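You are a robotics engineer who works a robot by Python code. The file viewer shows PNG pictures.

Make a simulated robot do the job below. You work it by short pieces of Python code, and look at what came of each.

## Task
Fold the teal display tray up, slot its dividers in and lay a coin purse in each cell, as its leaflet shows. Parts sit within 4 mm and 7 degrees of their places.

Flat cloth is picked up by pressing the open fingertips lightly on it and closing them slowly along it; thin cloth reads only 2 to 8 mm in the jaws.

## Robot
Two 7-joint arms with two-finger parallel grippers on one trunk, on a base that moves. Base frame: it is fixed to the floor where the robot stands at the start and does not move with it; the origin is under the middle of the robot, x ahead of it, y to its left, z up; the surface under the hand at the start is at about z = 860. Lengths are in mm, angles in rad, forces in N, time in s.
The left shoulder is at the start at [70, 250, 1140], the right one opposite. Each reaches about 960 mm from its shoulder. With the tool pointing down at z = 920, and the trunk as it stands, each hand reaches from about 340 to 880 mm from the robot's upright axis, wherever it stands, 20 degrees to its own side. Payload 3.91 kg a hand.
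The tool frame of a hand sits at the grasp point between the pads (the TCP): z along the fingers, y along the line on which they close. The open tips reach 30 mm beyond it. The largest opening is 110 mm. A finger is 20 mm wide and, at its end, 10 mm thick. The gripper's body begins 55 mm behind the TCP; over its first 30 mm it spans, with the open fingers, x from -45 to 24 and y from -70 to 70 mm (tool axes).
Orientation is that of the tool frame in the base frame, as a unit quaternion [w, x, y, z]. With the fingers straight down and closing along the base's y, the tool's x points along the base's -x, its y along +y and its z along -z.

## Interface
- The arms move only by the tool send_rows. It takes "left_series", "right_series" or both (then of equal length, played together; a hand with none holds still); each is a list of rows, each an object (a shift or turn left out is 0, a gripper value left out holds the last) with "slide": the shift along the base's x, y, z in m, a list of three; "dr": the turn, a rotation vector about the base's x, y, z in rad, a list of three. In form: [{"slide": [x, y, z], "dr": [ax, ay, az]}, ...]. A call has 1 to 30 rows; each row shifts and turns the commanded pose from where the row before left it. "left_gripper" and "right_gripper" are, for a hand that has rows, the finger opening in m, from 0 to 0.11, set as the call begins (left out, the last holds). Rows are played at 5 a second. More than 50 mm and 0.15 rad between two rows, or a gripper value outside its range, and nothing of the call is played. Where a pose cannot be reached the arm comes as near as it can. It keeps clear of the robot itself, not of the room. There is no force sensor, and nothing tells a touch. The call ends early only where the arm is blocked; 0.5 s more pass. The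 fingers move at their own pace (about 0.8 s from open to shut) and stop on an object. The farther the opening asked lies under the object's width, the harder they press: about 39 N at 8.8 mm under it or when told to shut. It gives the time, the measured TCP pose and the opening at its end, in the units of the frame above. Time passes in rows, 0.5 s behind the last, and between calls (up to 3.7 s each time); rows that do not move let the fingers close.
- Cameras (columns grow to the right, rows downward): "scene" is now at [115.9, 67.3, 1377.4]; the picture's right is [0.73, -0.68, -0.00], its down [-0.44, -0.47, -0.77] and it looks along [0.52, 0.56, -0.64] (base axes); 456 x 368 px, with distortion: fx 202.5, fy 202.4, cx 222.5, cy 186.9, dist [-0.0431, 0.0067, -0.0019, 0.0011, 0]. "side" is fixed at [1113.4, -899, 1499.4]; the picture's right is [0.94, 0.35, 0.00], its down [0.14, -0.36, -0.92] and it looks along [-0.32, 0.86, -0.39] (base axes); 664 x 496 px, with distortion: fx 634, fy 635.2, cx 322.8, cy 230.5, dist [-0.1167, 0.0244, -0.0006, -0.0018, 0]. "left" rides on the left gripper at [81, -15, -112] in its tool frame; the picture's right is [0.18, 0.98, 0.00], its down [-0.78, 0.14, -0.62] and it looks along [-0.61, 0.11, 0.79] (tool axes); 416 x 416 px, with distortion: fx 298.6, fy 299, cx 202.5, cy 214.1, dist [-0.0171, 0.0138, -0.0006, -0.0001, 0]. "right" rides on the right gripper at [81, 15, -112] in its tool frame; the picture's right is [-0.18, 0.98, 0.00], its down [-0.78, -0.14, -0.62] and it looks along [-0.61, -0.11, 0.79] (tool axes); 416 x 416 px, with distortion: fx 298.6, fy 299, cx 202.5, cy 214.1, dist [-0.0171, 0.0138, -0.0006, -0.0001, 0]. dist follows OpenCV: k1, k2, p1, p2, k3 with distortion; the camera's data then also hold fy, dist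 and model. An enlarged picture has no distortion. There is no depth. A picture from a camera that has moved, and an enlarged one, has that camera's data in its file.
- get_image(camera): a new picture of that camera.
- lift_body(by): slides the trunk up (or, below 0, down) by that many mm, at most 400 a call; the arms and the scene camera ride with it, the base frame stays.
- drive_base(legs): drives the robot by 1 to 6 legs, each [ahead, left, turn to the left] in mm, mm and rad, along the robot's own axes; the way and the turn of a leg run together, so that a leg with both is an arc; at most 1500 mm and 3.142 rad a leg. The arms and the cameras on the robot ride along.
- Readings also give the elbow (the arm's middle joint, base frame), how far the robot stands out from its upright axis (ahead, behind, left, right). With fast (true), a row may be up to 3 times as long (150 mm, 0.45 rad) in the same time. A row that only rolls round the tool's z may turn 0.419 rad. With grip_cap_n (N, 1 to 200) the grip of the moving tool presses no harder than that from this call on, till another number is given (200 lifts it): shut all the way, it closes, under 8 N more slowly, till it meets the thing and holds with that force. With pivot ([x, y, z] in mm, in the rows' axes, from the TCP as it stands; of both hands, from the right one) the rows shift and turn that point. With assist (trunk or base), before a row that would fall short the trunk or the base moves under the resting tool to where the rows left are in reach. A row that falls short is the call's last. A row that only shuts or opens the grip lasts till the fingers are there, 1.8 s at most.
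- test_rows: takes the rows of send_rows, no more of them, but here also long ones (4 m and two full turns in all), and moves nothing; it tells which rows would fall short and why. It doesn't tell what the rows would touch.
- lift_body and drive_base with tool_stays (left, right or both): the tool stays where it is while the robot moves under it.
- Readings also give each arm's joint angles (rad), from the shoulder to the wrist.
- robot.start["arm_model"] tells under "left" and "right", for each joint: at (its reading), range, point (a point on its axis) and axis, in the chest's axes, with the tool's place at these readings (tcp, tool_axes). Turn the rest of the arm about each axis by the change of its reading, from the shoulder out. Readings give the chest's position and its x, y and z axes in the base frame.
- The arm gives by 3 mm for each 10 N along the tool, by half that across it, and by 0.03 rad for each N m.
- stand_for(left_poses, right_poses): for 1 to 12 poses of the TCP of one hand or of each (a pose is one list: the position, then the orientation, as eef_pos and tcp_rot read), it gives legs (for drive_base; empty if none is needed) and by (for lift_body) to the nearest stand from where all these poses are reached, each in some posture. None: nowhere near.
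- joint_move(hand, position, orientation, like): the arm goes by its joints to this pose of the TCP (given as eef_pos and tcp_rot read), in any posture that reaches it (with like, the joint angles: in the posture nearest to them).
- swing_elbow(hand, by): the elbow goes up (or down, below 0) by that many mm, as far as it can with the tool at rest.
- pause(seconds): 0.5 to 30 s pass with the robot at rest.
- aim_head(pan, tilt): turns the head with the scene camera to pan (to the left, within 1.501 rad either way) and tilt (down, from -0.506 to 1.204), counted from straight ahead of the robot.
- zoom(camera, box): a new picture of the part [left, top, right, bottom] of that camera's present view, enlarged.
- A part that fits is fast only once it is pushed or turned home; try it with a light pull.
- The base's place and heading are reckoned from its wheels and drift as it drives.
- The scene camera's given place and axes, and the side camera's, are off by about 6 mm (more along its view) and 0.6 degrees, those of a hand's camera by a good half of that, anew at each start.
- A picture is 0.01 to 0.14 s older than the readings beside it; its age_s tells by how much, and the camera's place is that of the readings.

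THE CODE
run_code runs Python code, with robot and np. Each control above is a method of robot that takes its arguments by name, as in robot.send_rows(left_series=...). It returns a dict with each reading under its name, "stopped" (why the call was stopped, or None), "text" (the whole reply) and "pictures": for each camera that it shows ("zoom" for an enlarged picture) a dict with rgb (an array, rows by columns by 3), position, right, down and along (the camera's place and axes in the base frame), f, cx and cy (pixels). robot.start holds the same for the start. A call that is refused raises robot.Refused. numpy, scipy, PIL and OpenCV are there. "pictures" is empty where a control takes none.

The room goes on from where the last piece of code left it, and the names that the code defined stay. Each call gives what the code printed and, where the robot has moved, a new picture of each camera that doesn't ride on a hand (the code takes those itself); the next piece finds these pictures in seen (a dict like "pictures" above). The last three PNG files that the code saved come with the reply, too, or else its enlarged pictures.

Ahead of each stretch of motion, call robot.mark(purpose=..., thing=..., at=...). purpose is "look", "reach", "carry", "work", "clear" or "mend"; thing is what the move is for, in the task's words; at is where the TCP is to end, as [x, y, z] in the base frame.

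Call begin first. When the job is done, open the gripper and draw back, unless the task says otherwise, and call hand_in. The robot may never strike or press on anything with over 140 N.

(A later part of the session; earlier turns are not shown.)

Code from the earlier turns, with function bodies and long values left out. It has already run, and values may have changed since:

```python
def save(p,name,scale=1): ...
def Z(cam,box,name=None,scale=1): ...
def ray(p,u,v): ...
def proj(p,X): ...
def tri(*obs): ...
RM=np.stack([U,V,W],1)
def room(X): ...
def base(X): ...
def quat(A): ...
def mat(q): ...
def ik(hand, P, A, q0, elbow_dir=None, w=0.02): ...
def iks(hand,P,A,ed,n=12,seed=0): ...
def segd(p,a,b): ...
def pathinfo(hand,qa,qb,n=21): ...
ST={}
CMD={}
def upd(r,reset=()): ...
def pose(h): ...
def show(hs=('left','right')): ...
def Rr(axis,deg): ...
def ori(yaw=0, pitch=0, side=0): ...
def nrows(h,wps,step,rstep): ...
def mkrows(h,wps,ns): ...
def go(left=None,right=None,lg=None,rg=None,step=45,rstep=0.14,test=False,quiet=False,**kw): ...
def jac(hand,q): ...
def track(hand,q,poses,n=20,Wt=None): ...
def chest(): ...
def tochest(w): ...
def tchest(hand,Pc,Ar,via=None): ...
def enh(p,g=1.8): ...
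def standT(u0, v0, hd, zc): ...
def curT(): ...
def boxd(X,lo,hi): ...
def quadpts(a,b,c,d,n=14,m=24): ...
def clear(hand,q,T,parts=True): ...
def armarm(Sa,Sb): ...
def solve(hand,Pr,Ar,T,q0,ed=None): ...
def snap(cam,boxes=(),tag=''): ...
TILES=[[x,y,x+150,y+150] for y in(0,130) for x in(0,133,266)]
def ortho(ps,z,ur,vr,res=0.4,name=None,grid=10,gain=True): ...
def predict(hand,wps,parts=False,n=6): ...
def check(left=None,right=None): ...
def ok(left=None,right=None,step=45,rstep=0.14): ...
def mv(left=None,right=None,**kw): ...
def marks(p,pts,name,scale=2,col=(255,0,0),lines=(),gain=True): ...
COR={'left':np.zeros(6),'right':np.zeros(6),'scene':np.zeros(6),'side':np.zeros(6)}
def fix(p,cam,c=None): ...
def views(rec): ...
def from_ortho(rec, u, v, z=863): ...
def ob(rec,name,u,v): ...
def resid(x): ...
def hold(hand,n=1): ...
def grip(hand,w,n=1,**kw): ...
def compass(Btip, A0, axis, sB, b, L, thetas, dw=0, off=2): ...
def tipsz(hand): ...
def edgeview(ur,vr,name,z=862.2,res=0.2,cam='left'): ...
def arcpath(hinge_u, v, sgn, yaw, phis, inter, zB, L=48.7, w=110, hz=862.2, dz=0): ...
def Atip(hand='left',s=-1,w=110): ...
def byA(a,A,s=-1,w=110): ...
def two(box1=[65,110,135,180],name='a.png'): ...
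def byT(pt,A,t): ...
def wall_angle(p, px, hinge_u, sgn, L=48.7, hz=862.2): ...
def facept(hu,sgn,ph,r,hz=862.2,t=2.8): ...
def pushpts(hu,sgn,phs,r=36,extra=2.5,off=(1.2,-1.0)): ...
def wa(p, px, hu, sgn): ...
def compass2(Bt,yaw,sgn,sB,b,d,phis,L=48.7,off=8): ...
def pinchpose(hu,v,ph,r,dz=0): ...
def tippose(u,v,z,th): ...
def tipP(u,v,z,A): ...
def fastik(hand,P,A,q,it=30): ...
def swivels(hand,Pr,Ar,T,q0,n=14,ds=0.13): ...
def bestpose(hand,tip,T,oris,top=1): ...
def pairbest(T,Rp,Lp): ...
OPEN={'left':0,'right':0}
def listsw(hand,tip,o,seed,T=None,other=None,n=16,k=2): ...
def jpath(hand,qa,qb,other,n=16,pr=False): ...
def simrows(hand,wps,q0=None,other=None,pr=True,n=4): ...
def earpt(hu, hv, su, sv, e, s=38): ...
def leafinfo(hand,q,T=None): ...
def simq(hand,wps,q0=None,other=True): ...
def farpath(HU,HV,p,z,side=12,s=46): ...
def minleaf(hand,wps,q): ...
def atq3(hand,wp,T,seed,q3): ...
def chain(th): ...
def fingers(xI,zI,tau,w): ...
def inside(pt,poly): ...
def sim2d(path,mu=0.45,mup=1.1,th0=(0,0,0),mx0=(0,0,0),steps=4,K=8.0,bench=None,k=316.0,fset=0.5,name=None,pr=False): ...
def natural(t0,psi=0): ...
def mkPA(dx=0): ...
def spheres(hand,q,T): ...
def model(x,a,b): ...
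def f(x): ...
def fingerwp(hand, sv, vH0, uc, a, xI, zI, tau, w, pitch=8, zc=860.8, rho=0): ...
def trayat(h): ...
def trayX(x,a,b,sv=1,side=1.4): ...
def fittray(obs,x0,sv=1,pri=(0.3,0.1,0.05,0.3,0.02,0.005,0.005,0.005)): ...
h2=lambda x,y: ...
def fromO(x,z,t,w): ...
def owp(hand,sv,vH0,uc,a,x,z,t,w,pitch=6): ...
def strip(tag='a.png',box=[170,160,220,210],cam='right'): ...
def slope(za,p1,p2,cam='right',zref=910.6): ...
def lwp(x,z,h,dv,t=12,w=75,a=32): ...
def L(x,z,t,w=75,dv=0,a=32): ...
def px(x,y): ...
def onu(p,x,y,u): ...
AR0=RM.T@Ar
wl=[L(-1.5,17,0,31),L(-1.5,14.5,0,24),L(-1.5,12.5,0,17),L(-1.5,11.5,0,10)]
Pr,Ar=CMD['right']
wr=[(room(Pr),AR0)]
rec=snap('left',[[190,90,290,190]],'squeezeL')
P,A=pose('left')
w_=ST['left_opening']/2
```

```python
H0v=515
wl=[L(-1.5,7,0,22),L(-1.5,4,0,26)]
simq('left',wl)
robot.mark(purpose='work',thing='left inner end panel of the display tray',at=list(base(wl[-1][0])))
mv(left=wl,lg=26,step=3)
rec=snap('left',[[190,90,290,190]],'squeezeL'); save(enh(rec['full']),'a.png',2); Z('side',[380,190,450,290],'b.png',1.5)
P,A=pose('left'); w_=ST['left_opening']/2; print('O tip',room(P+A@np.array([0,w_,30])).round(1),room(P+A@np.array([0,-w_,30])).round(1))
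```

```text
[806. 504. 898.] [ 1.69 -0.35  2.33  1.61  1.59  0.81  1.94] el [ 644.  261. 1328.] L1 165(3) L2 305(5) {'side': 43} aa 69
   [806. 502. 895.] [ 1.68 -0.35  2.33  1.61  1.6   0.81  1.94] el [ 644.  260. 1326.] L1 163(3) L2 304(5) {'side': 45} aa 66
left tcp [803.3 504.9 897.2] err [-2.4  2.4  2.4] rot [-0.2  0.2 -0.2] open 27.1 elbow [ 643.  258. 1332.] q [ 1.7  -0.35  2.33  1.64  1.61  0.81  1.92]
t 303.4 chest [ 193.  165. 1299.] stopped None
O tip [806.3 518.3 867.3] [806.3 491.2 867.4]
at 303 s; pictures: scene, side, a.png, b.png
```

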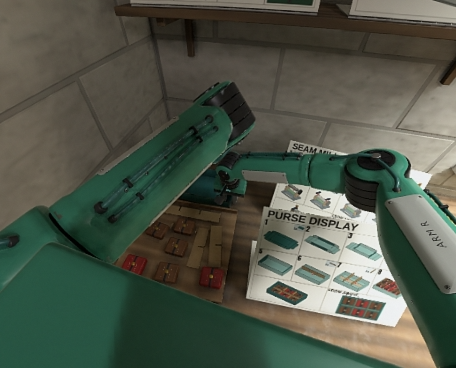

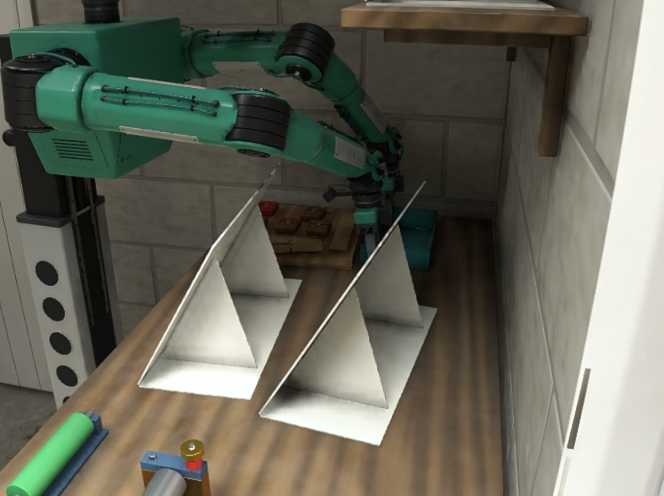

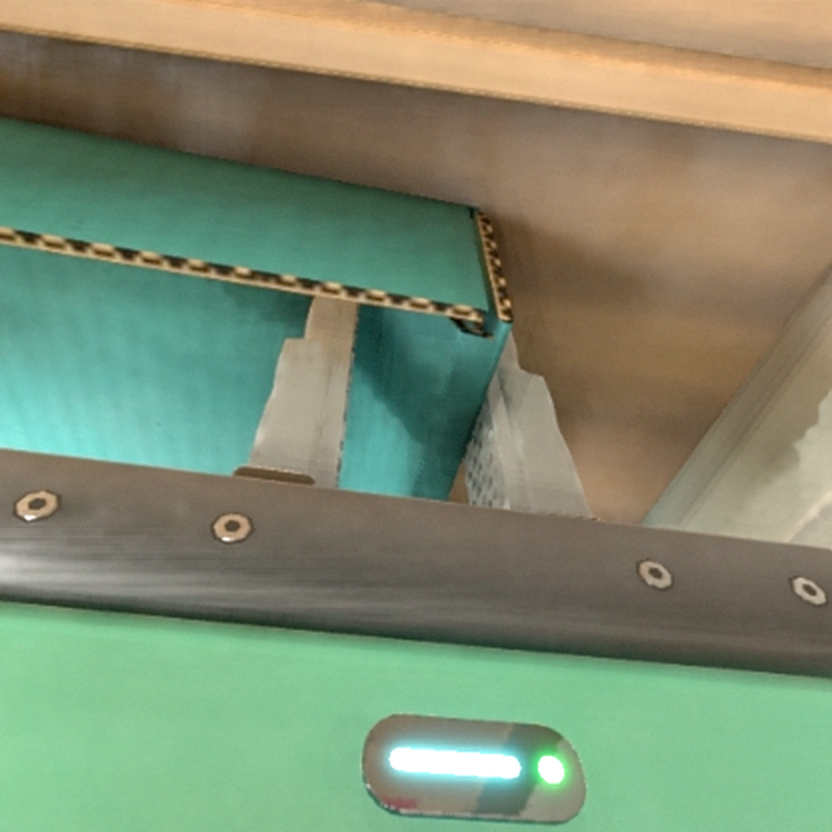

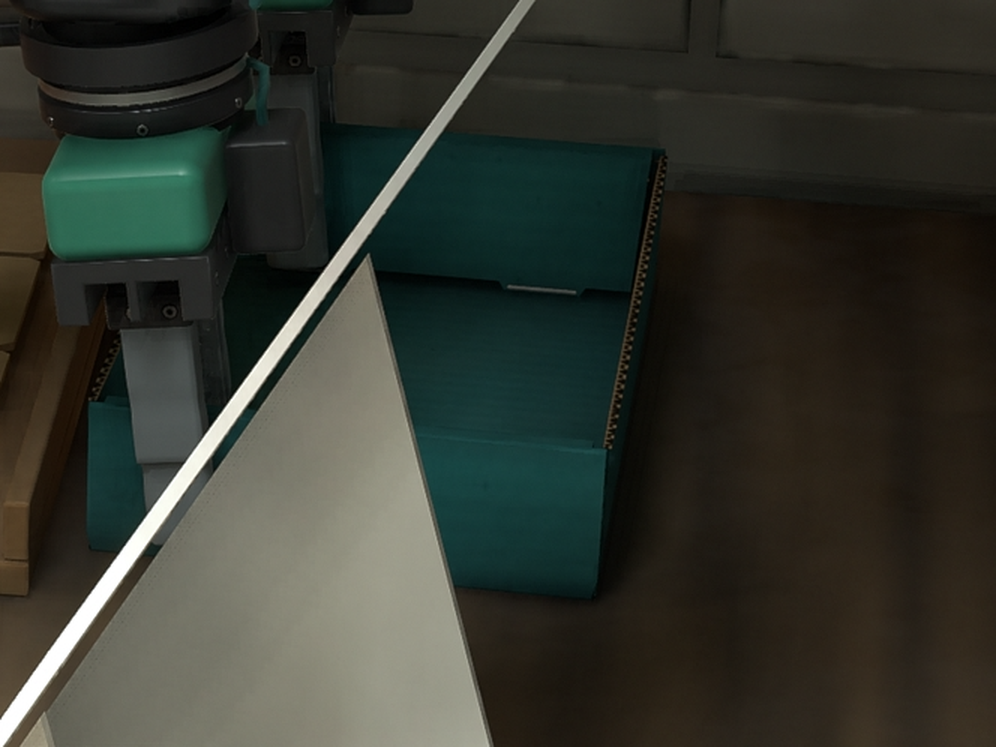

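```python
wl=[L(-1.5,7.5,0,18)]
mv(left=wl,lg=0,step=2)
rec=snap('left',[[190,90,290,190]],'squeezeL'); save(enh(rec['full']),'a.png',2); Z('side',[380,190,450,290],'b.png',1.5)
P,A=pose('left'); w_=ST['left_opening']/2; print('O tip',room(P+A@np.array([0,w_,30])).round(1),room(P+A@np.array([0,-w_,30])).round(1))
```

```text
left tcp [802.8 508.2 899.5] err [-2.8  1.7  1.2] rot [-0.1  0.  -0.2] open 8.6 elbow [ 646.  259. 1334.] q [ 1.7  -0.35  2.33  1.64  1.61  0.81  1.91]
t 304.7 chest [ 193.  165. 1298.] stopped None
O tip [805.9 512.4 869.7] [805.9 503.8 869.7]
at 305 s; pictures: scene, side, a.png, b.png
```

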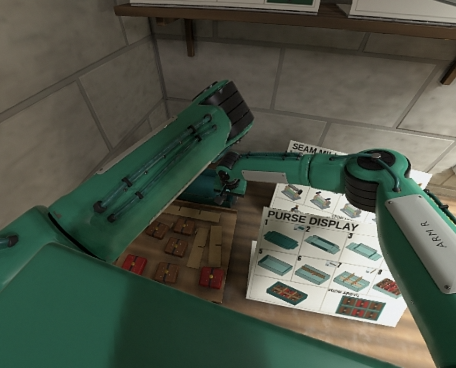

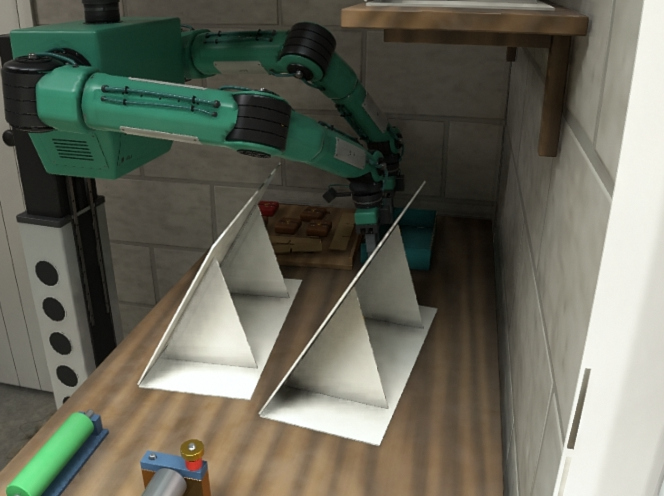

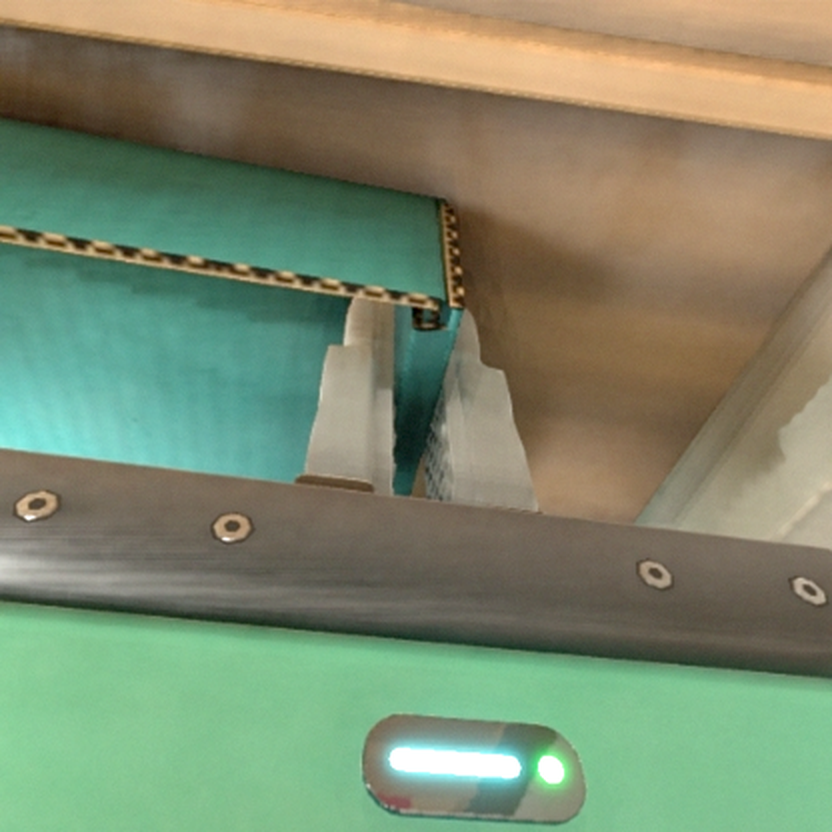

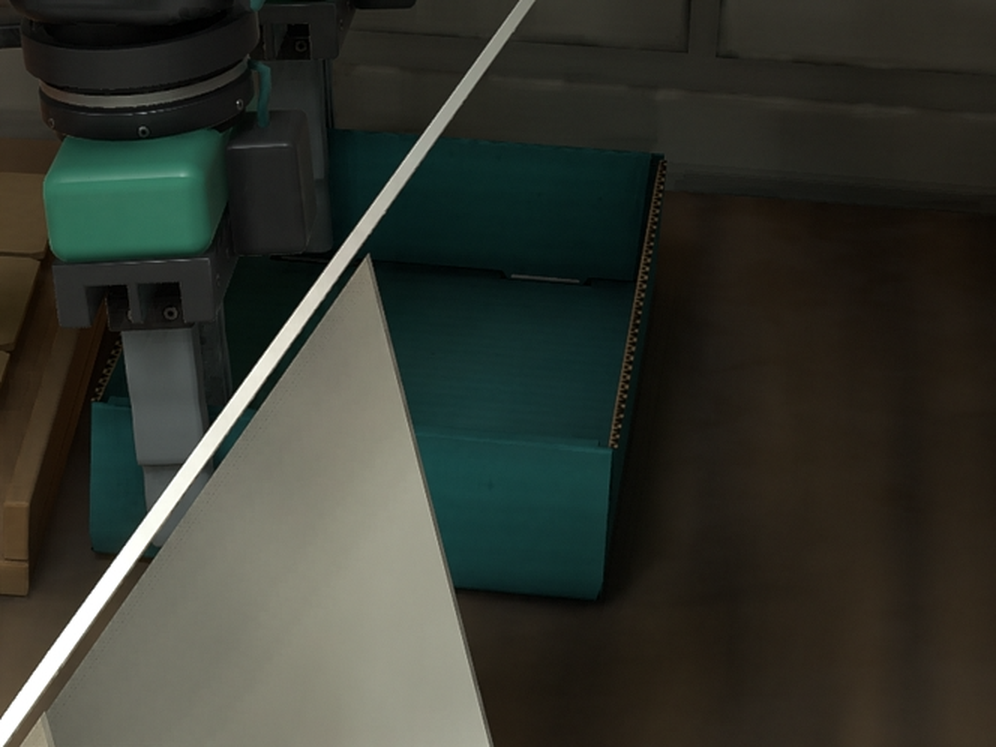

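```python
Pl,Al=CMD['left']; PL0=room(Pl); AL0=RM.T@Al
Z('side',[410,225,446,255],'a.png',1)
mv(left=[(PL0+[0,0,-11],AL0)],lg=0,step=3,grip_cap_n=20)
Z('side',[410,225,446,255],'b.png',1)
P,A=pose('left'); w_=ST['left_opening']/2; print('O tip',room(P+A@np.array([0,w_,30])).round(1),room(P+A@np.array([0,-w_,30])).round(1))
```

```text
left tcp [802.9 507.7 896.8] err [-2.7  1.2  9.5] rot [-0.1  0.1 -0.2] open 9.2 elbow [ 644.  263. 1331.] q [ 1.69 -0.35  2.33  1.63  1.6   0.82  1.92]
t 306.1 chest [ 188.  164. 1297.] stopped None
O tip [806.  512.2 867. ] [806. 503. 867.]
at 306 s; pictures: scene, side, a.png, b.png
```

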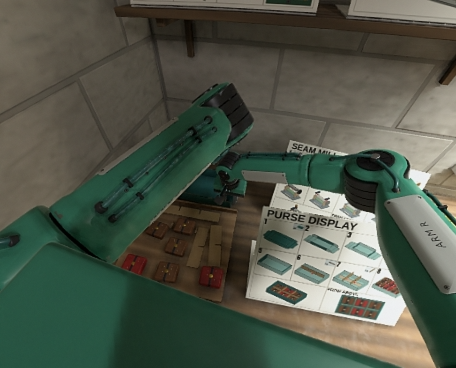

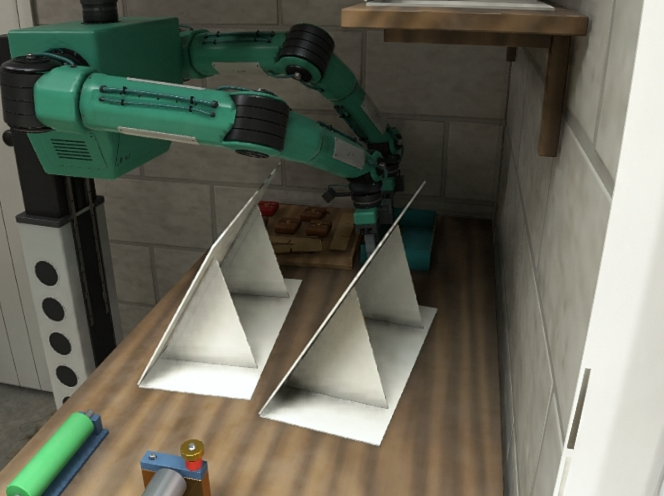

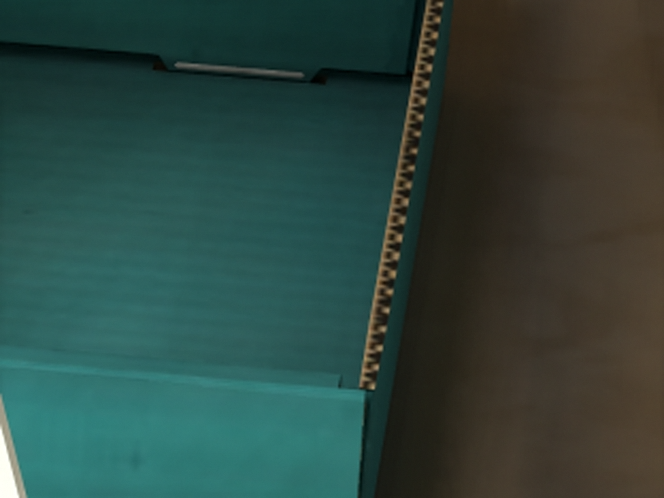

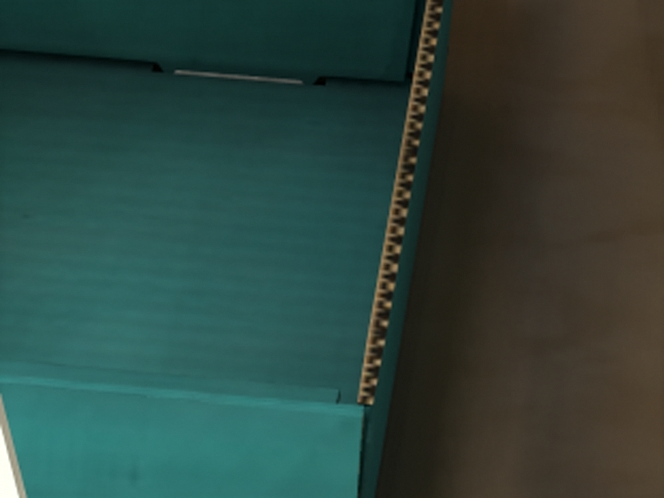

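```python
H0v=511.4; UC=772.5
mv(left=[(PL0+[0,0,-2],AL0)],step=5,quiet=True)
top=fingerwp('left',-1,H0v,UC,55,10.5,58,0,0,pitch=4)
wl=[(PL0+[0,0.3,2],AL0),(PL0+[6,0.3,44],AL0),top]
simq('left',wl)
robot.mark(purpose='work',thing='top strip of the left end wall',at=list(base(top[0])))
grip('left',17,1,grip_cap_n=200)
Z('side',[410,225,446,255],'a.png',1)
```

```text
[806. 507. 900.] [ 1.69 -0.35  2.32  1.62  1.6   0.82  1.93] el [ 647.  262. 1330.] L1 168(3) L2 306(5) {'side': 41} aa 71
   [812. 507. 942.] [ 1.76 -0.37  2.3   1.65  1.54  0.87  1.97] el [ 640.  254. 1356.] L1 186(3) L2 316(6) {'side': 41} aa 88
   [826. 500. 949.] [ 1.75 -0.38  2.27  1.59  1.46  0.91  2.07] el [ 640.  252. 1353.] L1 183(3) L2 308(6) {'side': 48} aa 85
left tcp [803.6 508.3 896.7] err [-2.   1.8  0.4] rot [-0.2  0.2 -0.2] open 17.1 elbow [ 643.  264. 1329.] q [ 1.69 -0.35  2.33  1.63  1.61  0.82  1.91]
t 307.6 chest [ 192.  166. 1299.] stopped None
at 308 s; pictures: scene, side, a.png
```

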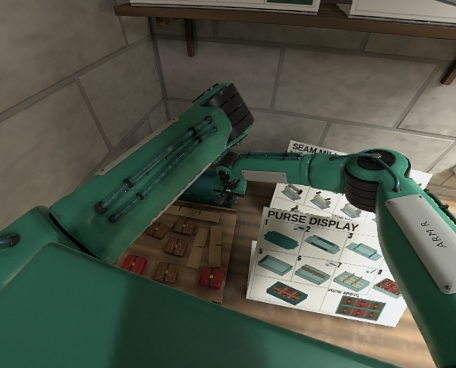

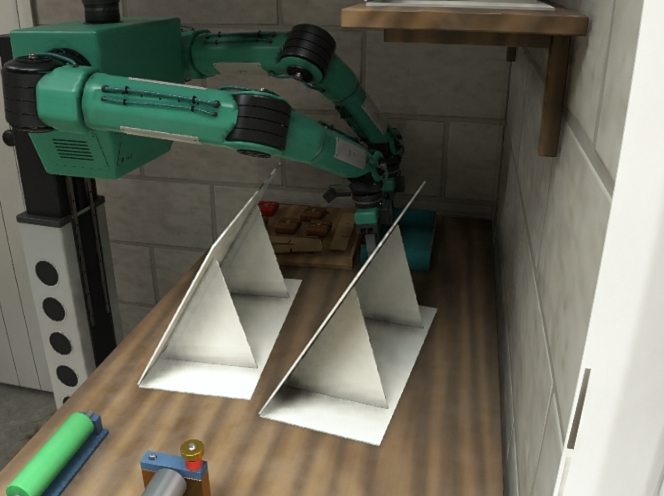

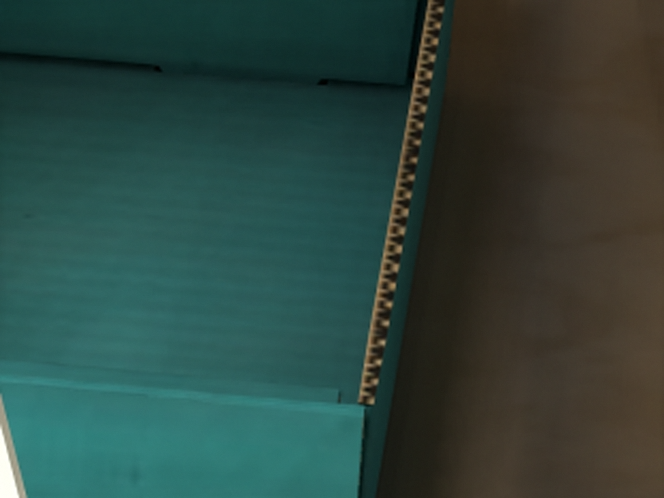

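```python
mv(left=[(PL0+[2,0,20],AL0),(PL0+[10,0,48],AL0)],step=20,quiet=True)
top=fingerwp('left',-1,H0v,UC,55,9.5,56,0,0,pitch=4); dn=fingerwp('left',-1,H0v,UC,55,9.5,39,0,0,pitch=4)
mv(left=[top],lg=0,step=6)
rec=snap('left',[[170,100,270,200]],'pressL'); save(enh(rec['full']),'a.png',2)
mv(left=[dn],step=5)
Z('side',[410,225,446,255],'b.png',1)
rec=snap('left',[[170,100,270,200]],'pressL'); save(enh(rec['full']),'c.png',2)
```

```text
left tcp [823.7 502.3 947.9] err [-2.5  1.4  1. ] rot [-0.3  0.1 -0.2] open 0.2 elbow [ 633.  254. 1352.] q [ 1.75 -0.38  2.27  1.61  1.47  0.91  2.05]
t 309.6 chest [ 193.  164. 1297.] stopped None
left tcp [823.4 501.  940. ] err [-2.8  0.1 10.1] rot [-0.2 -0.1 -0.3] open 0.2 elbow [ 638.  255. 1347.] q [ 1.74 -0.37  2.27  1.59  1.48  0.9   2.05]
t 310.7 chest [ 192.  164. 1299.] stopped None
at 311 s; pictures: scene, side, a.png, b.png, c.png
```

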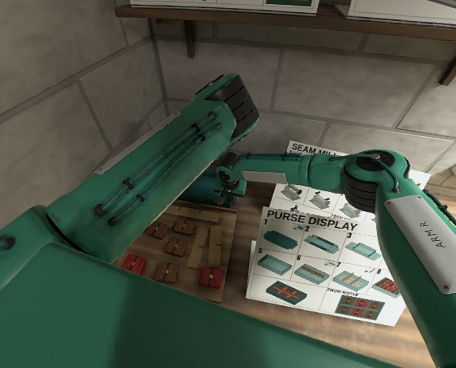

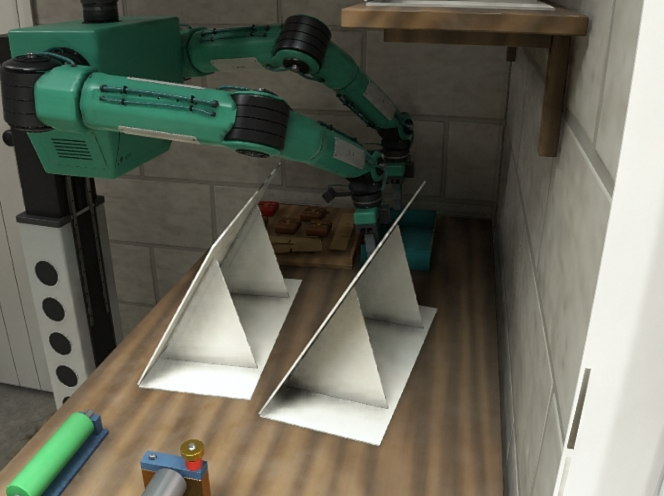

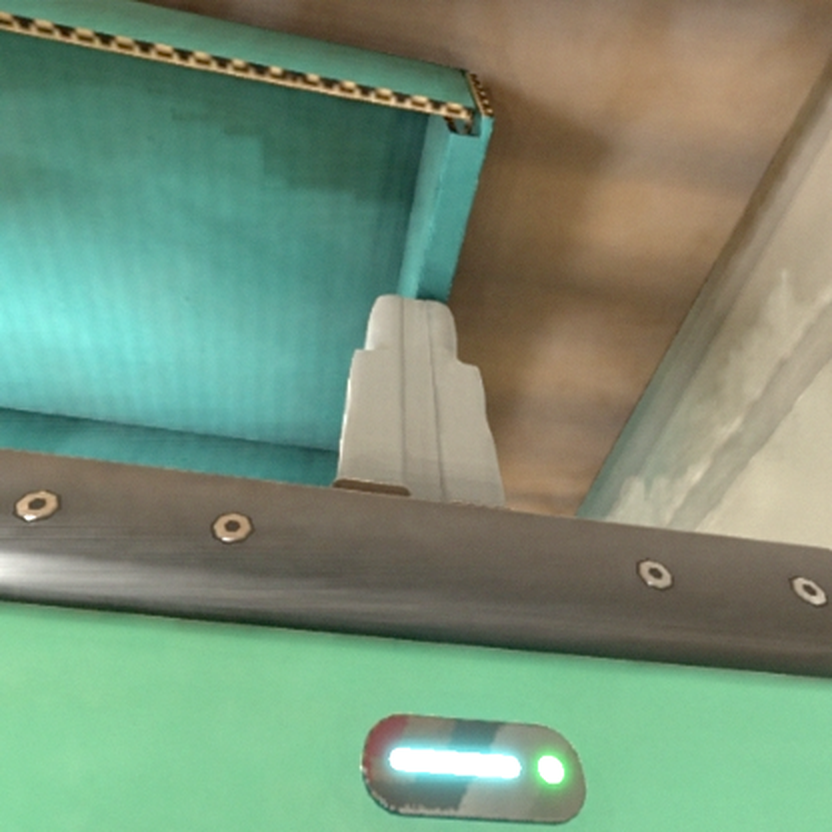

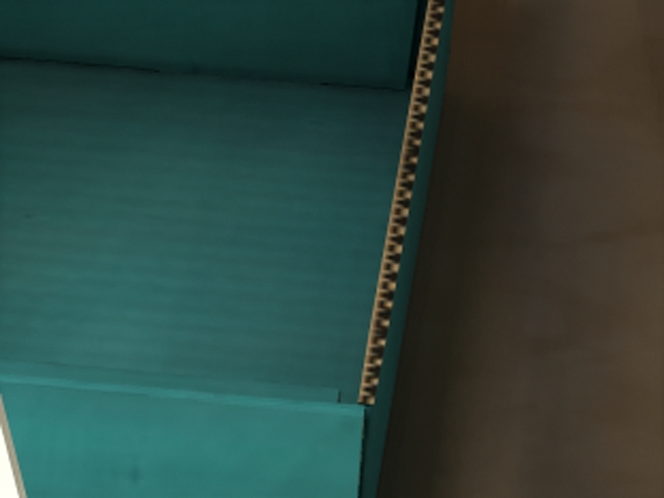

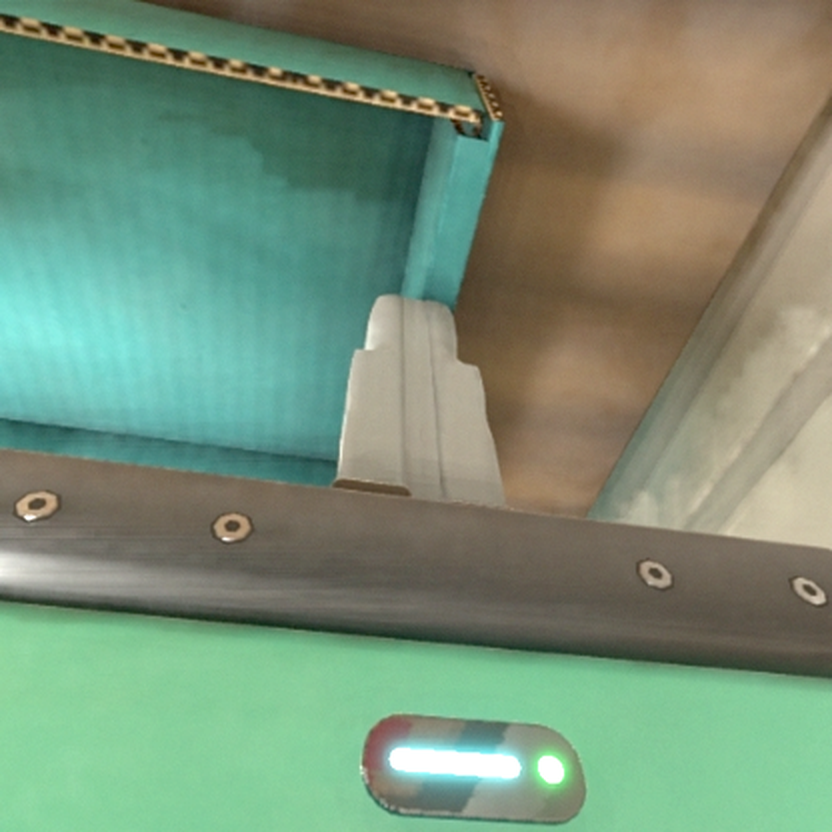

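```python
print(COR); print(TILES)
print(robot.start['arm_model']['left'])
rs=snap('scene',[[110,185,190,250],[165,185,245,250],[110,245,190,310],[165,245,245,310]],'board')
vs=views(rs)
ortho(vs,885,(420,780),(190,600),0.4,'a.png')
```

```text
{'left': array([-1.39,  3.7 ,  3.05, -4.39,  1.78,  4.6 ]), 'right': array([-1.74, -3.07,  9.5 , -5.17, -0.72,  1.56]), 'scene': array([  0.55,   7.29,  -9.34,   3.12,   0.14, -16.8 ]), 'side': array([0., 0., 0., 0., 0., 0.])}
[[0, 0, 150, 150], [133, 0, 283, 150], [266, 0, 416, 150], [0, 130, 150, 280], [133, 130, 283, 280], [266, 130, 416, 280]]
{'at': [2.03174, 0.03892, 1.18124, 2.26212, 0.991, 1.53886, 0.75852], 'range': [[-1.15192, 2.96706], [-0.40143, 2.56563], [-2.56563, 2.56563], [0.03491, 2.51327], [-2.86234, 2.86234], [-2.00713, 2.00713], [-3.00197, 3.00197]], 'point': [[66.0, 173.1, 0.8], [66.0, 248.7, 0.8], [173.2, 253.3, 54.6], [419.3, 282.6, 186.4], [344.6, 376.3, 193.2], [162.1, 549.3, 184.3], [162.4, 549.4, 129.3]], 'axis': [[0.0, -1.0, -0.0011], [-0.4479, -0.001, 0.8941], [-0.8934, -0.0384, -0.4476], [-0.4011, -0.3804, 0.8333], [0.7254, -0.6874, 0.0353], [-0.6877, -0.726, -0.005], [-0.006, -0.0013, 1.0]], 'slides': [False, False, False, False, False, False, False], 'tcp': [163.2, 549.5, -5.7], 'tool_axes': [[-1.0, -0.0001, -0.006], [-0.0001, 1.0, 0.0013], [0.006, 0.0013, -1.0]]}
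at 311 s; pictures: a.png
```

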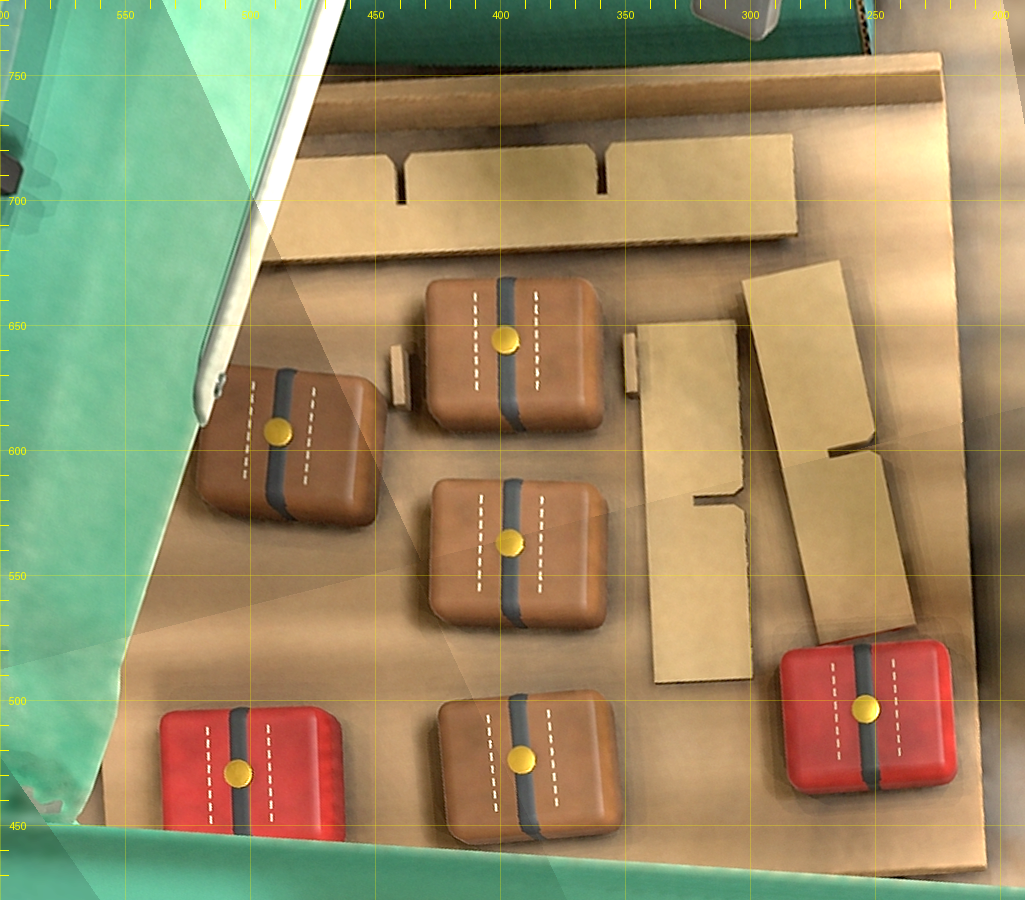

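```python
za=Z('scene',[172,205,232,275]); save(enh(za),'a.png',2)
zb=Z('side',[255,195,375,280]); save(enh(zb),'b.png',1.7)
zc=Z('side',[275,225,355,275]); save(enh(zc),'c.png',1.7)
```

```text
at 311 s; pictures: a.png, b.png, c.png
```

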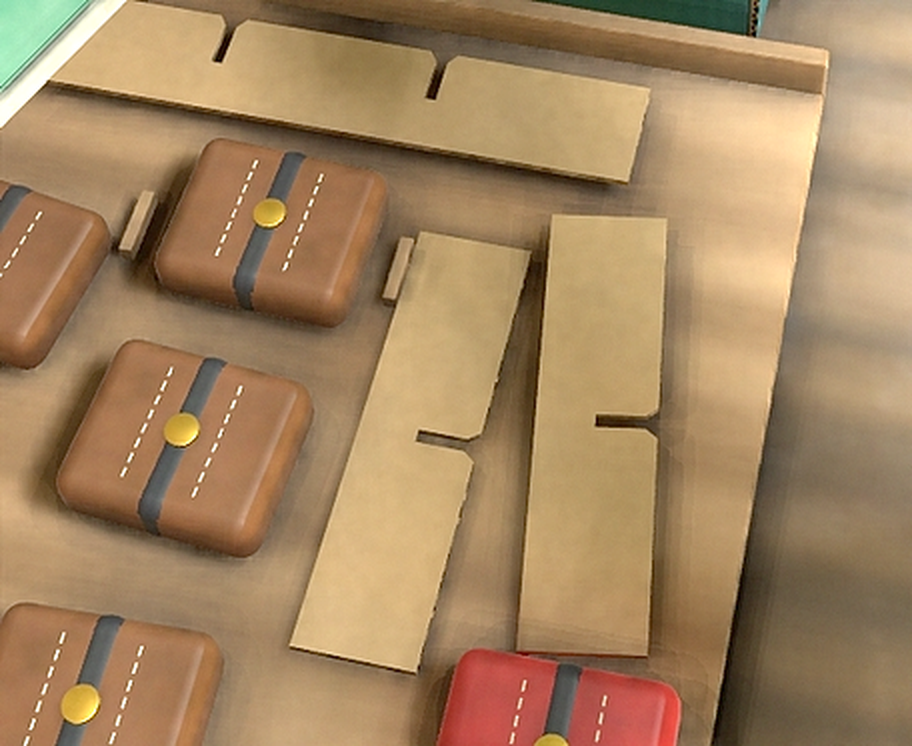

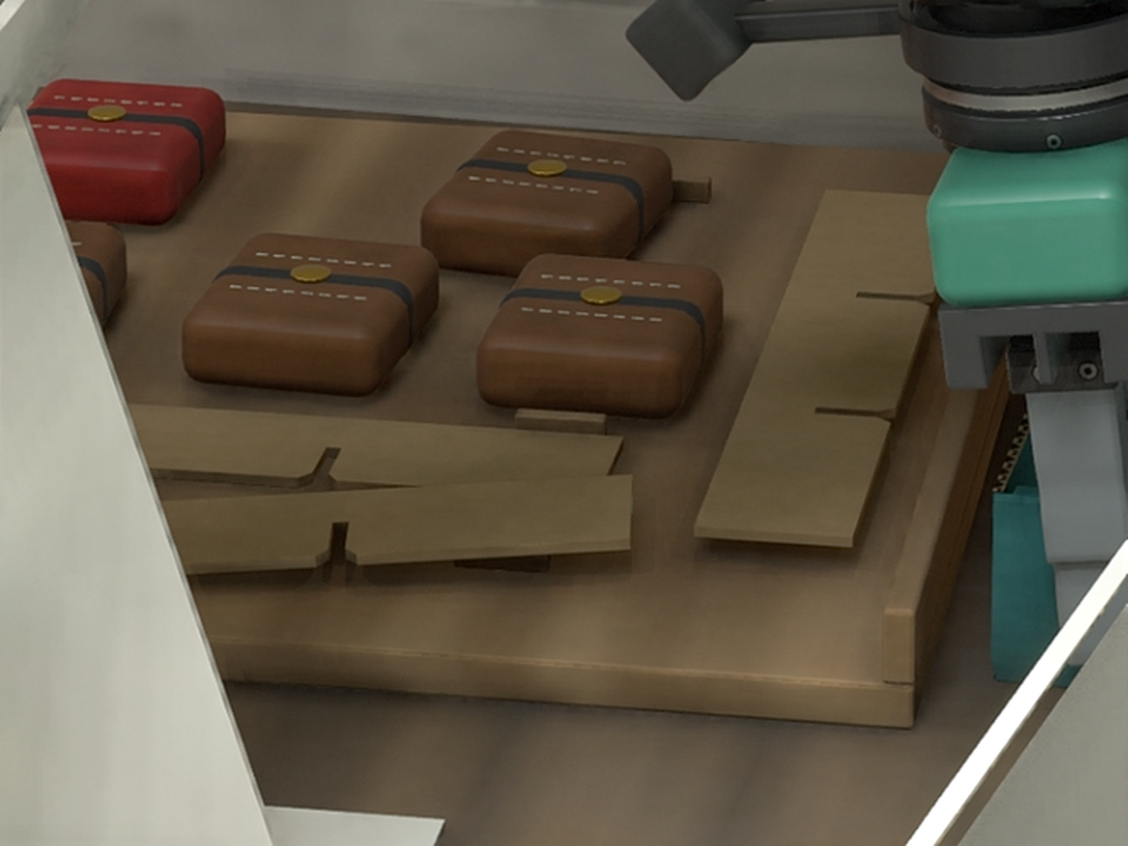

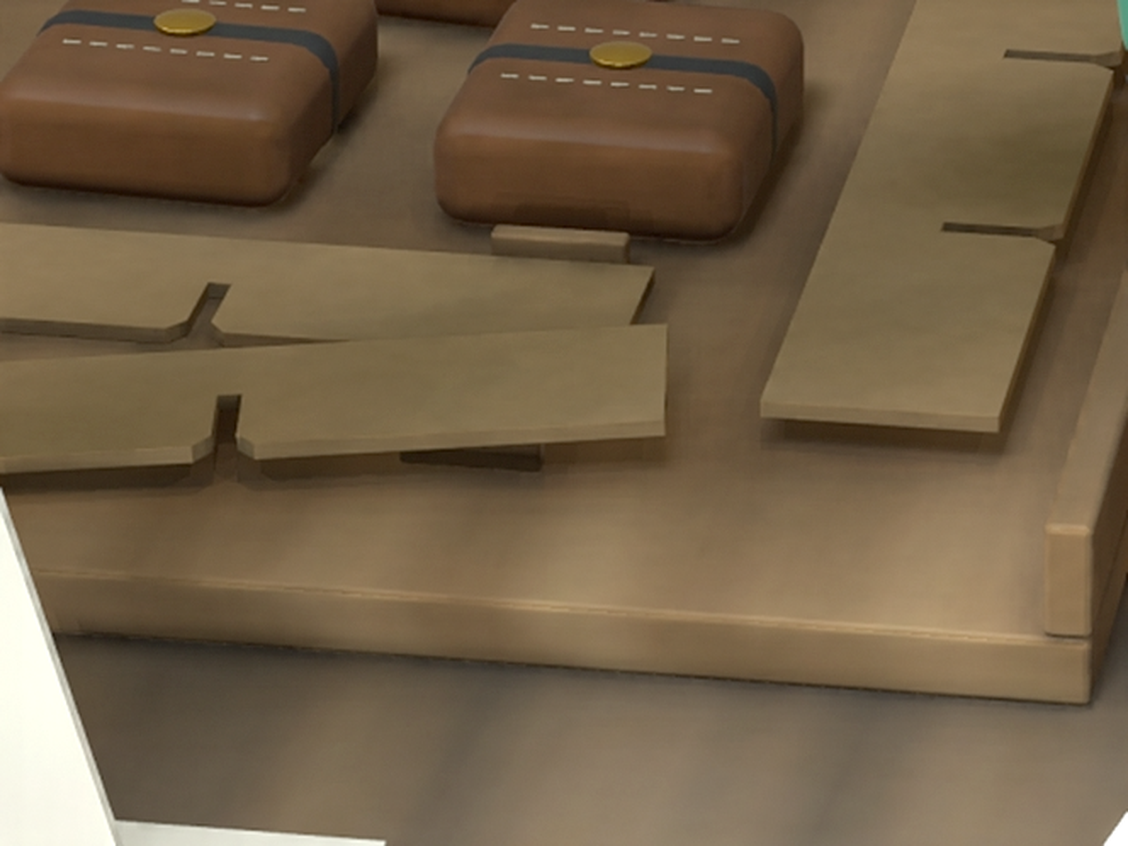

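```python
from scipy.optimize import least_squares
hs=lambda x,y,s:np.array([(x+0.5)/s-0.5,(y+0.5)/s-0.5])
zaf=fix(za,'scene')
pairs={'long near':((629,181),(762,401)),'long far':((649,88),(1000,415)),'long s1':((433,98),(944,226)),'long s2':((220,61),(1005,53)),
's1 farleft':((420,233),(654,267)),'s1 slot':((418,437),(219,284)),'s2 farleft':((552,215),(666,325)),'s2 farright':((667,218),(666,422)),'s2 slot':((597,420),(229,396)),
'btn far':((269,212),(620,54)),'btn mid':((182,429),(185,21)),'rim':((828,51),(1090,528))}
def tri2(r1,r2):
    (o1,d1),(o2,d2)=r1,r2; t=np.linalg.lstsq(np.c_[d1,-d2],o2-o1,rcond=None)[0]; a=o1+t[0]*d1; b=o2+t[1]*d2; return a,b
def resid(c):
    cc=np.r_[0,0,0,c]; zs=fix(zc,'side',cc); out=[]
    for k,(a,b) in pairs.items():
        A_,B_=tri2(ray(zaf,*hs(*a,2)),ray(zs,*hs(*b,1.7))); out+=list(A_-B_)
        if k=='rim':
            Xb=A_.copy(); Xb[2]=859.4; out+=list((proj(zs,Xb)[0]-hs(1089,703,1.7))[1:]*0.5)
    return np.r_[out,c[2]/10]
sol=least_squares(resid,np.zeros(3)); print(sol.x); CS=np.r_[0,0,0,sol.x]; zs=fix(zc,'side',CS)
for k,(a,b) in pairs.items():
    A_,B_=tri2(ray(zaf,*hs(*a,2)),ray(zs,*hs(*b,1.7))); print(k,room(A_).round(1),np.linalg.norm(A_-B_).round(2))
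    if k=='rim':
        for z in (859.4,869,871,873): print(z,(proj(zs,[A_[0],A_[1],z])[0]+0.5)*1.7-0.5)
```

```text
[-1.53 -3.99  2.41]
long near [689.8 281.7 880.8] 0.09
long far [729.6 284.7 880.7] 0.03
long s1 [705.5 359.3 881.2] 0.17
long s2 [701.3 440.  881.3] 0.03
s1 farleft [655.8 348.2 873.4] 0.54
s1 slot [583.8 324.6 873.9] 0.13
s2 farleft [668.6 303.6 883.3] 0.2
s2 farright [677.3 264.8 883.4] 0.19
s2 slot [601.5 269.  879.3] 0.58
btn far [639.8 395.1 894. ] 0.25
btn mid [559.4 392.9 894.2] 0.09
rim [755.3 224.  890.2] 0.34
859.4 [1085.56  702.86]
869 [1086.4   649.11]
871 [1086.58  637.88]
873 [1086.76  626.63]
at 311 s; pictures: none, as the robot has not moved
```

```python
ql=np.array(ST['left_joint angles']); qr=np.array(ST['right_joint angles'])
OPEN['left']=40; OPEN['right']=50
for tip,o in [((848,343,885),(0,4,0)),((848,423,885),(0,4,0)),((848,385,885),(-90,0,0)),((887,303,905),(-90,0,0)),((887,463,905),(-90,0,0)),((493,255,884),(-90,0,0)),((468,495,884),(-90,0,0))]:
    seed=ql.copy(); seed[6]+=np.radians(o[0]); seed[2]=2.0; seed[1]=-0.2
    listsw('left',tip,o,seed,n=12,k=2)
up=(room(CMD['left'][0])+[0,0,80],ori(0,4,0))
go(left=[up,tipP(848,343,960,ori(0,4,0)),tipP(848,343,885,ori(0,4,0))],test=True)
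```

```text
.] {'leaf': 0, 'chest': 43} 
    -86 [ 1.12 -0.62  1.39  1.5   1.98  1.41  2.33] elbow [ 564.  173. 1155.] {'leaf': 2, 'chest': 53} 
    -90 [ 1.25 -0.63  1.6   1.5   1.87  1.29  2.29] elbow [ 578.  169. 1194.] {'leaf': 17, 'chest': 63} 
    -84 [ 1.39 -0.61  1.81  1.5   1.76  1.17  2.26] elbow [ 592.  173. 1234.] {'leaf': 48} 
    -68 [ 1.52 -0.57  2.02  1.5   1.64  1.05  2.24] elbow [ 605.  184. 1274.] {} 
    -43 [ 1.64 -0.51  2.22  1.5   1.51  0.92  2.24] elbow [ 618.  203. 1312.] {} 
    -11 [ 1.74 -0.43  2.4   1.5   1.37  0.8   2.26] elbow [ 629.  230. 1347.] {} 
    -1 [ 1.82 -0.33  2.57  1.5   1.2   0.67  2.32] elbow [ 639.  262. 1376.] {} 
    -58 [ 1.87 -0.24  2.71  1.5   1.    0.57  2.41] elbow [ 646.  297. 1398.] {} 
    -104 [ 1.91 -0.15  2.83  1.5   0.79  0.49  2.54] elbow [ 650.  329. 1413.] {'shelf': 67} 
    -142 [ 1.93 -0.07  2.92  1.5   0.57  0.43  2.69] elbow [ 652.  358. 1421.] {'shelf': 62} 
    -174 [ 1.94 -0.01  3.    1.5   0.35  0.4   2.85] elbow [ 653.  383. 1426.] {'shelf': 60} 
left (848, 385, 885) (-90, 0, 0)
    -64 [ 0.87 -0.56  0.95  1.43  2.17  1.66  0.98] elbow [ 533.  191. 1084.] {'leaf': 4, 'chest': 30} 
    -86 [ 0.99 -0.62  1.16  1.43  2.04  1.55  0.91] elbow [ 544.  173. 1120.] {'leaf': 2, 'chest': 39} 
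    -99 [ 1.11 -0.65  1.37  1.43  1.92  1.45  0.87] elbow [ 556.  162. 1157.] {'leaf': 2, 'chest': 48} 
    -104 [ 1.25 -0.66  1.58  1.43  1.8   1.34  0.83] elbow [ 569.  158. 1195.] {'leaf': 17, 'chest': 57} 
    -99 [ 1.38 -0.65  1.79  1.43  1.68  1.22  0.81] elbow [ 582.  161. 1233.] {'leaf': 44, 'chest': 66} 
    -85 [ 1.51 -0.61  2.    1.43  1.56  1.11  0.81] elbow [ 595.  171. 1270.] {} 
    -63 [ 1.62 -0.56  2.2   1.44  1.43  0.99  0.82] elbow [ 608.  187. 1306.] {} 
    -33 [ 1.72 -0.48  2.39  1.43  1.27  0.87  0.85] elbow [ 620.  211. 1340.] {} 
    3 [ 1.8  -0.39  2.56  1.43  1.1   0.76  0.91] elbow [ 631.  240. 1368.] {} 
    -56 [ 1.85 -0.3   2.71  1.43  0.91  0.66  1.01] elbow [ 640.  272. 1390.] {} 
    -106 [ 1.89 -0.21  2.83  1.43  0.7   0.59  1.13] elbow [ 646.  304. 1405.] {'shelf': 69} 
    -149 [ 1.91 -0.13  2.94  1.43  0.48  0.54  1.27] elbow [ 650.  334. 1414.] {'shelf': 63} 
    -187 [ 1.92 -0.06  3.03  1.43  0.25  0.51  1.43] elbow [ 653.  362. 1419.] {'shelf': 59} 
left (887, 303, 905) (-90, 0, 0)
    -78 [ 0.93 -0.6   0.89  1.26  2.15  1.65  1.18] elbow [ 539.  178. 1106.] {'leaf': -4, 'chest': 35} 
    -100 [ 1.03 -0.65  1.09  1.26  2.01  1.56  1.13] elbow [ 545.  161. 1138.] {'leaf': -12, 'chest': 40} 
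    -114 [ 1.15 -0.69  1.31  1.26  1.88  1.46  1.09] elbow [ 553.  150. 1172.] {'leaf': -5, 'chest': 46} 
    -120 [ 1.27 -0.7   1.53  1.26  1.75  1.36  1.07] elbow [ 562.  146. 1206.] {'leaf': 17, 'chest': 52} 
    -118 [ 1.39 -0.7   1.74  1.26  1.62  1.26  1.05] elbow [ 571.  147. 1240.] {'leaf': 45, 'chest': 59} 
    -107 [ 1.51 -0.67  1.96  1.26  1.48  1.15  1.06] elbow [ 582.  154. 1273.] {'chest': 66} 
    -89 [ 1.62 -0.62  2.17  1.26  1.34  1.05  1.08] elbow [ 593.  166. 1305.] {} 
    -63 [ 1.71 -0.56  2.36  1.26  1.17  0.95  1.12] elbow [ 605.  185. 1334.] {} 
    -32 [ 1.79 -0.48  2.55  1.26  0.99  0.85  1.18] elbow [ 616.  209. 1360.] {} 
    -57 [ 1.84 -0.4   2.71  1.26  0.8   0.77  1.27] elbow [ 627.  237. 1380.] {} 
    -115 [ 1.87 -0.31  2.85  1.26  0.59  0.71  1.38] elbow [ 636.  266. 1395.] {'shelf': 66} 
    -166 [ 1.89 -0.23  2.98  1.26  0.37  0.67  1.51] elbow [ 644.  295. 1404.] {'shelf': 58} 
    -214 [ 1.9  -0.15  3.1   1.26  0.15  0.64  1.65] elbow [ 650.  324. 1409.] {'shelf': 52} 
left (887, 463, 905) (-90, 0, 0)
    17 [ 0.94 -0.36  0.94  1.29  2.25  1.71  0.95] elbow [ 578.  262. 1084.] {'side': 40, 'leaf': 48, 'chest': 59} 
    -6 [ 1.04 -0.42  1.13  1.29  2.09  1.62  0.88] elbow [ 590.  242. 1118.] {'side': 40, 'leaf': 29, 'chest': 68} 
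    -20 [ 1.15 -0.45  1.33  1.29  1.94  1.51  0.83] elbow [ 601.  229. 1154.] {'side': 40, 'leaf': 20} 
    -26 [ 1.27 -0.47  1.54  1.29  1.8   1.4   0.8 ] elbow [ 613.  223. 1192.] {'side': 40, 'leaf': 33} 
    -23 [ 1.39 -0.46  1.74  1.29  1.66  1.29  0.78] elbow [ 623.  225. 1230.] {'side': 40, 'leaf': 63} 
    -11 [ 1.51 -0.43  1.95  1.29  1.51  1.17  0.78] elbow [ 633.  234. 1268.] {'side': 40} 
    8 [ 1.61 -0.38  2.14  1.29  1.36  1.05  0.8 ] elbow [ 642.  250. 1304.] {'side': 40} 
    35 [ 1.7  -0.31  2.33  1.29  1.19  0.94  0.84] elbow [ 649.  273. 1336.] {'side': 40} 
    28 [ 1.78 -0.23  2.49  1.29  1.    0.84  0.9 ] elbow [ 654.  301. 1364.] {'side': 40} 
    -33 [ 1.83 -0.15  2.65  1.29  0.8   0.76  1.  ] elbow [ 658.  332. 1385.] {'side': 40, 'shelf': 61} 
    -87 [ 1.87 -0.07  2.78  1.29  0.59  0.69  1.11] elbow [ 659.  363. 1399.] {'side': 40, 'shelf': 53} 
    -136 [1.89 0.02 2.9  1.29 0.37 0.65 1.24] elbow [ 659.  393. 1408.] {'side': 40, 'shelf': 48} 
    -181 [1.91 0.1  3.02 1.29 0.15 0.63 1.39] elbow [ 657.  423. 1413.] {'side': 40, 'shelf': 46} 
left (493, 255, 884) (-90, 0, 0)
    -450 [ 0.88 -1.53  1.59  2.36  2.14  1.12  0.67] elbow [ 276.    8. 1275.] {'leaf': 69, 'chest': -141} 
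    -450 [ 1.09 -1.53  1.8   2.36  2.13  1.11  0.66] elbow [ 278.    8. 1278.] {'leaf': 69, 'chest': -139} 
    -449 [ 1.3  -1.52  2.02  2.36  2.13  1.1   0.66] elbow [ 281.    8. 1281.] {'leaf': 69, 'chest': -137} 
    -446 [ 1.51 -1.52  2.23  2.36  2.13  1.09  0.65] elbow [ 284.    8. 1284.] {'leaf': 69, 'chest': -135} 
    -441 [ 1.71 -1.5   2.45  2.36  2.13  1.07  0.64] elbow [ 289.    8. 1289.] {'leaf': 69, 'chest': -132} 
    -431 [ 1.92 -1.48  2.66  2.36  2.13  1.05  0.62] elbow [ 296.    8. 1298.] {'leaf': 69, 'chest': -127, 'head': 67} 
    -409 [ 2.1  -1.42  2.88  2.36  2.13  0.99  0.58] elbow [ 312.    9. 1315.] {'leaf': 69, 'chest': -116, 'head': 57} 
    -357 [ 2.21 -1.29  3.05  2.36  2.14  0.88  0.49] elbow [ 349.   18. 1349.] {'leaf': 69, 'chest': -91, 'head': 39} 
    -289 [ 2.23 -1.12  3.16  2.36  2.19  0.72  0.34] elbow [ 399.   38. 1389.] {'leaf': 69, 'chest': -57, 'head': 26} 
    -265 [ 2.21 -0.96  3.23  2.36  2.27  0.58  0.17] elbow [ 446.   67. 1420.] {'leaf': 69, 'chest': -25, 'head': 27} 
    -285 [ 2.19 -0.82  3.28  2.36  2.4   0.48 -0.03] elbow [ 485.   98. 1439.] {'leaf': 69, 'chest': 1, 'head': 38} 
    -301 [ 2.17 -0.72  3.32  2.36  2.55  0.41 -0.25] elbow [ 515.  126. 1451.] {'leaf': 69, 'chest': 21, 'head': 53} 
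    -313 [ 2.14 -0.63  3.35  2.36  2.73  0.36 -0.47] elbow [ 537.  150. 1457.] {'leaf': 69, 'chest': 36, 'head': 67} 
left (468, 495, 884) (-90, 0, 0)
    -154 [ 0.64 -0.79  1.45  2.48  2.4   1.72  0.05] elbow [ 436.  128. 1064.] {'side': 8, 'leaf': 65, 'chest': -31} 
    -155 [ 0.83 -0.79  1.63  2.48  2.36  1.62 -0.05] elbow [ 472.  125. 1098.] {'side': 8, 'leaf': 51, 'chest': -9} 
    -147 [ 1.01 -0.77  1.82  2.48  2.33  1.52 -0.15] elbow [ 508.  128. 1135.] {'side': 8, 'leaf': 38, 'chest': 16} 
    -128 [ 1.19 -0.72  2.01  2.48  2.3   1.42 -0.25] elbow [ 543.  139. 1174.] {'side': 8, 'leaf': 26, 'chest': 40} 
    -98 [ 1.35 -0.65  2.18  2.48  2.29  1.3  -0.36] elbow [ 577.  159. 1217.] {'side': 8, 'leaf': 36, 'chest': 62} 
    -57 [ 1.5  -0.55  2.34  2.48  2.28  1.17 -0.48] elbow [ 608.  190. 1262.] {'side': 8} 
    -7 [ 1.63 -0.42  2.48  2.48  2.3   1.03 -0.61] elbow [ 634.  233. 1307.] {'side': 8} 
    -11 [ 1.74 -0.28  2.59  2.48  2.35  0.89 -0.77] elbow [ 652.  284. 1347.] {'side': 8} 
    -48 [ 1.82 -0.13  2.69  2.48  2.43  0.77 -0.94] elbow [ 660.  340. 1380.] {'side': 8} 
    -77 [ 1.88  0.01  2.76  2.48  2.53  0.67 -1.14] elbow [ 660.  394. 1404.] {'side': 8} 
    -101 [ 1.93  0.14  2.82  2.48  2.67  0.59 -1.35] elbow [ 654.  444. 1420.] {'side': 8} 
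    -120 [ 1.96  0.25  2.87  2.48  2.82  0.55 -1.57] elbow [ 644.  488. 1430.] {'side': 8} 
    -136 [ 1.99  0.36  2.91  2.48  2.99  0.52 -1.79] elbow [ 631.  528. 1435.] {'side': 8} 
8 rows: left hand would fall short: row 4, 5, 6 (row 4: the arm would meet the robot's body; short by 7.0 mm and 0.0 rad; another posture of the arm reaches the last pose; with assist the robot looks for a place from which the rows are in reach)
at 311 s; pictures: scene, side
```

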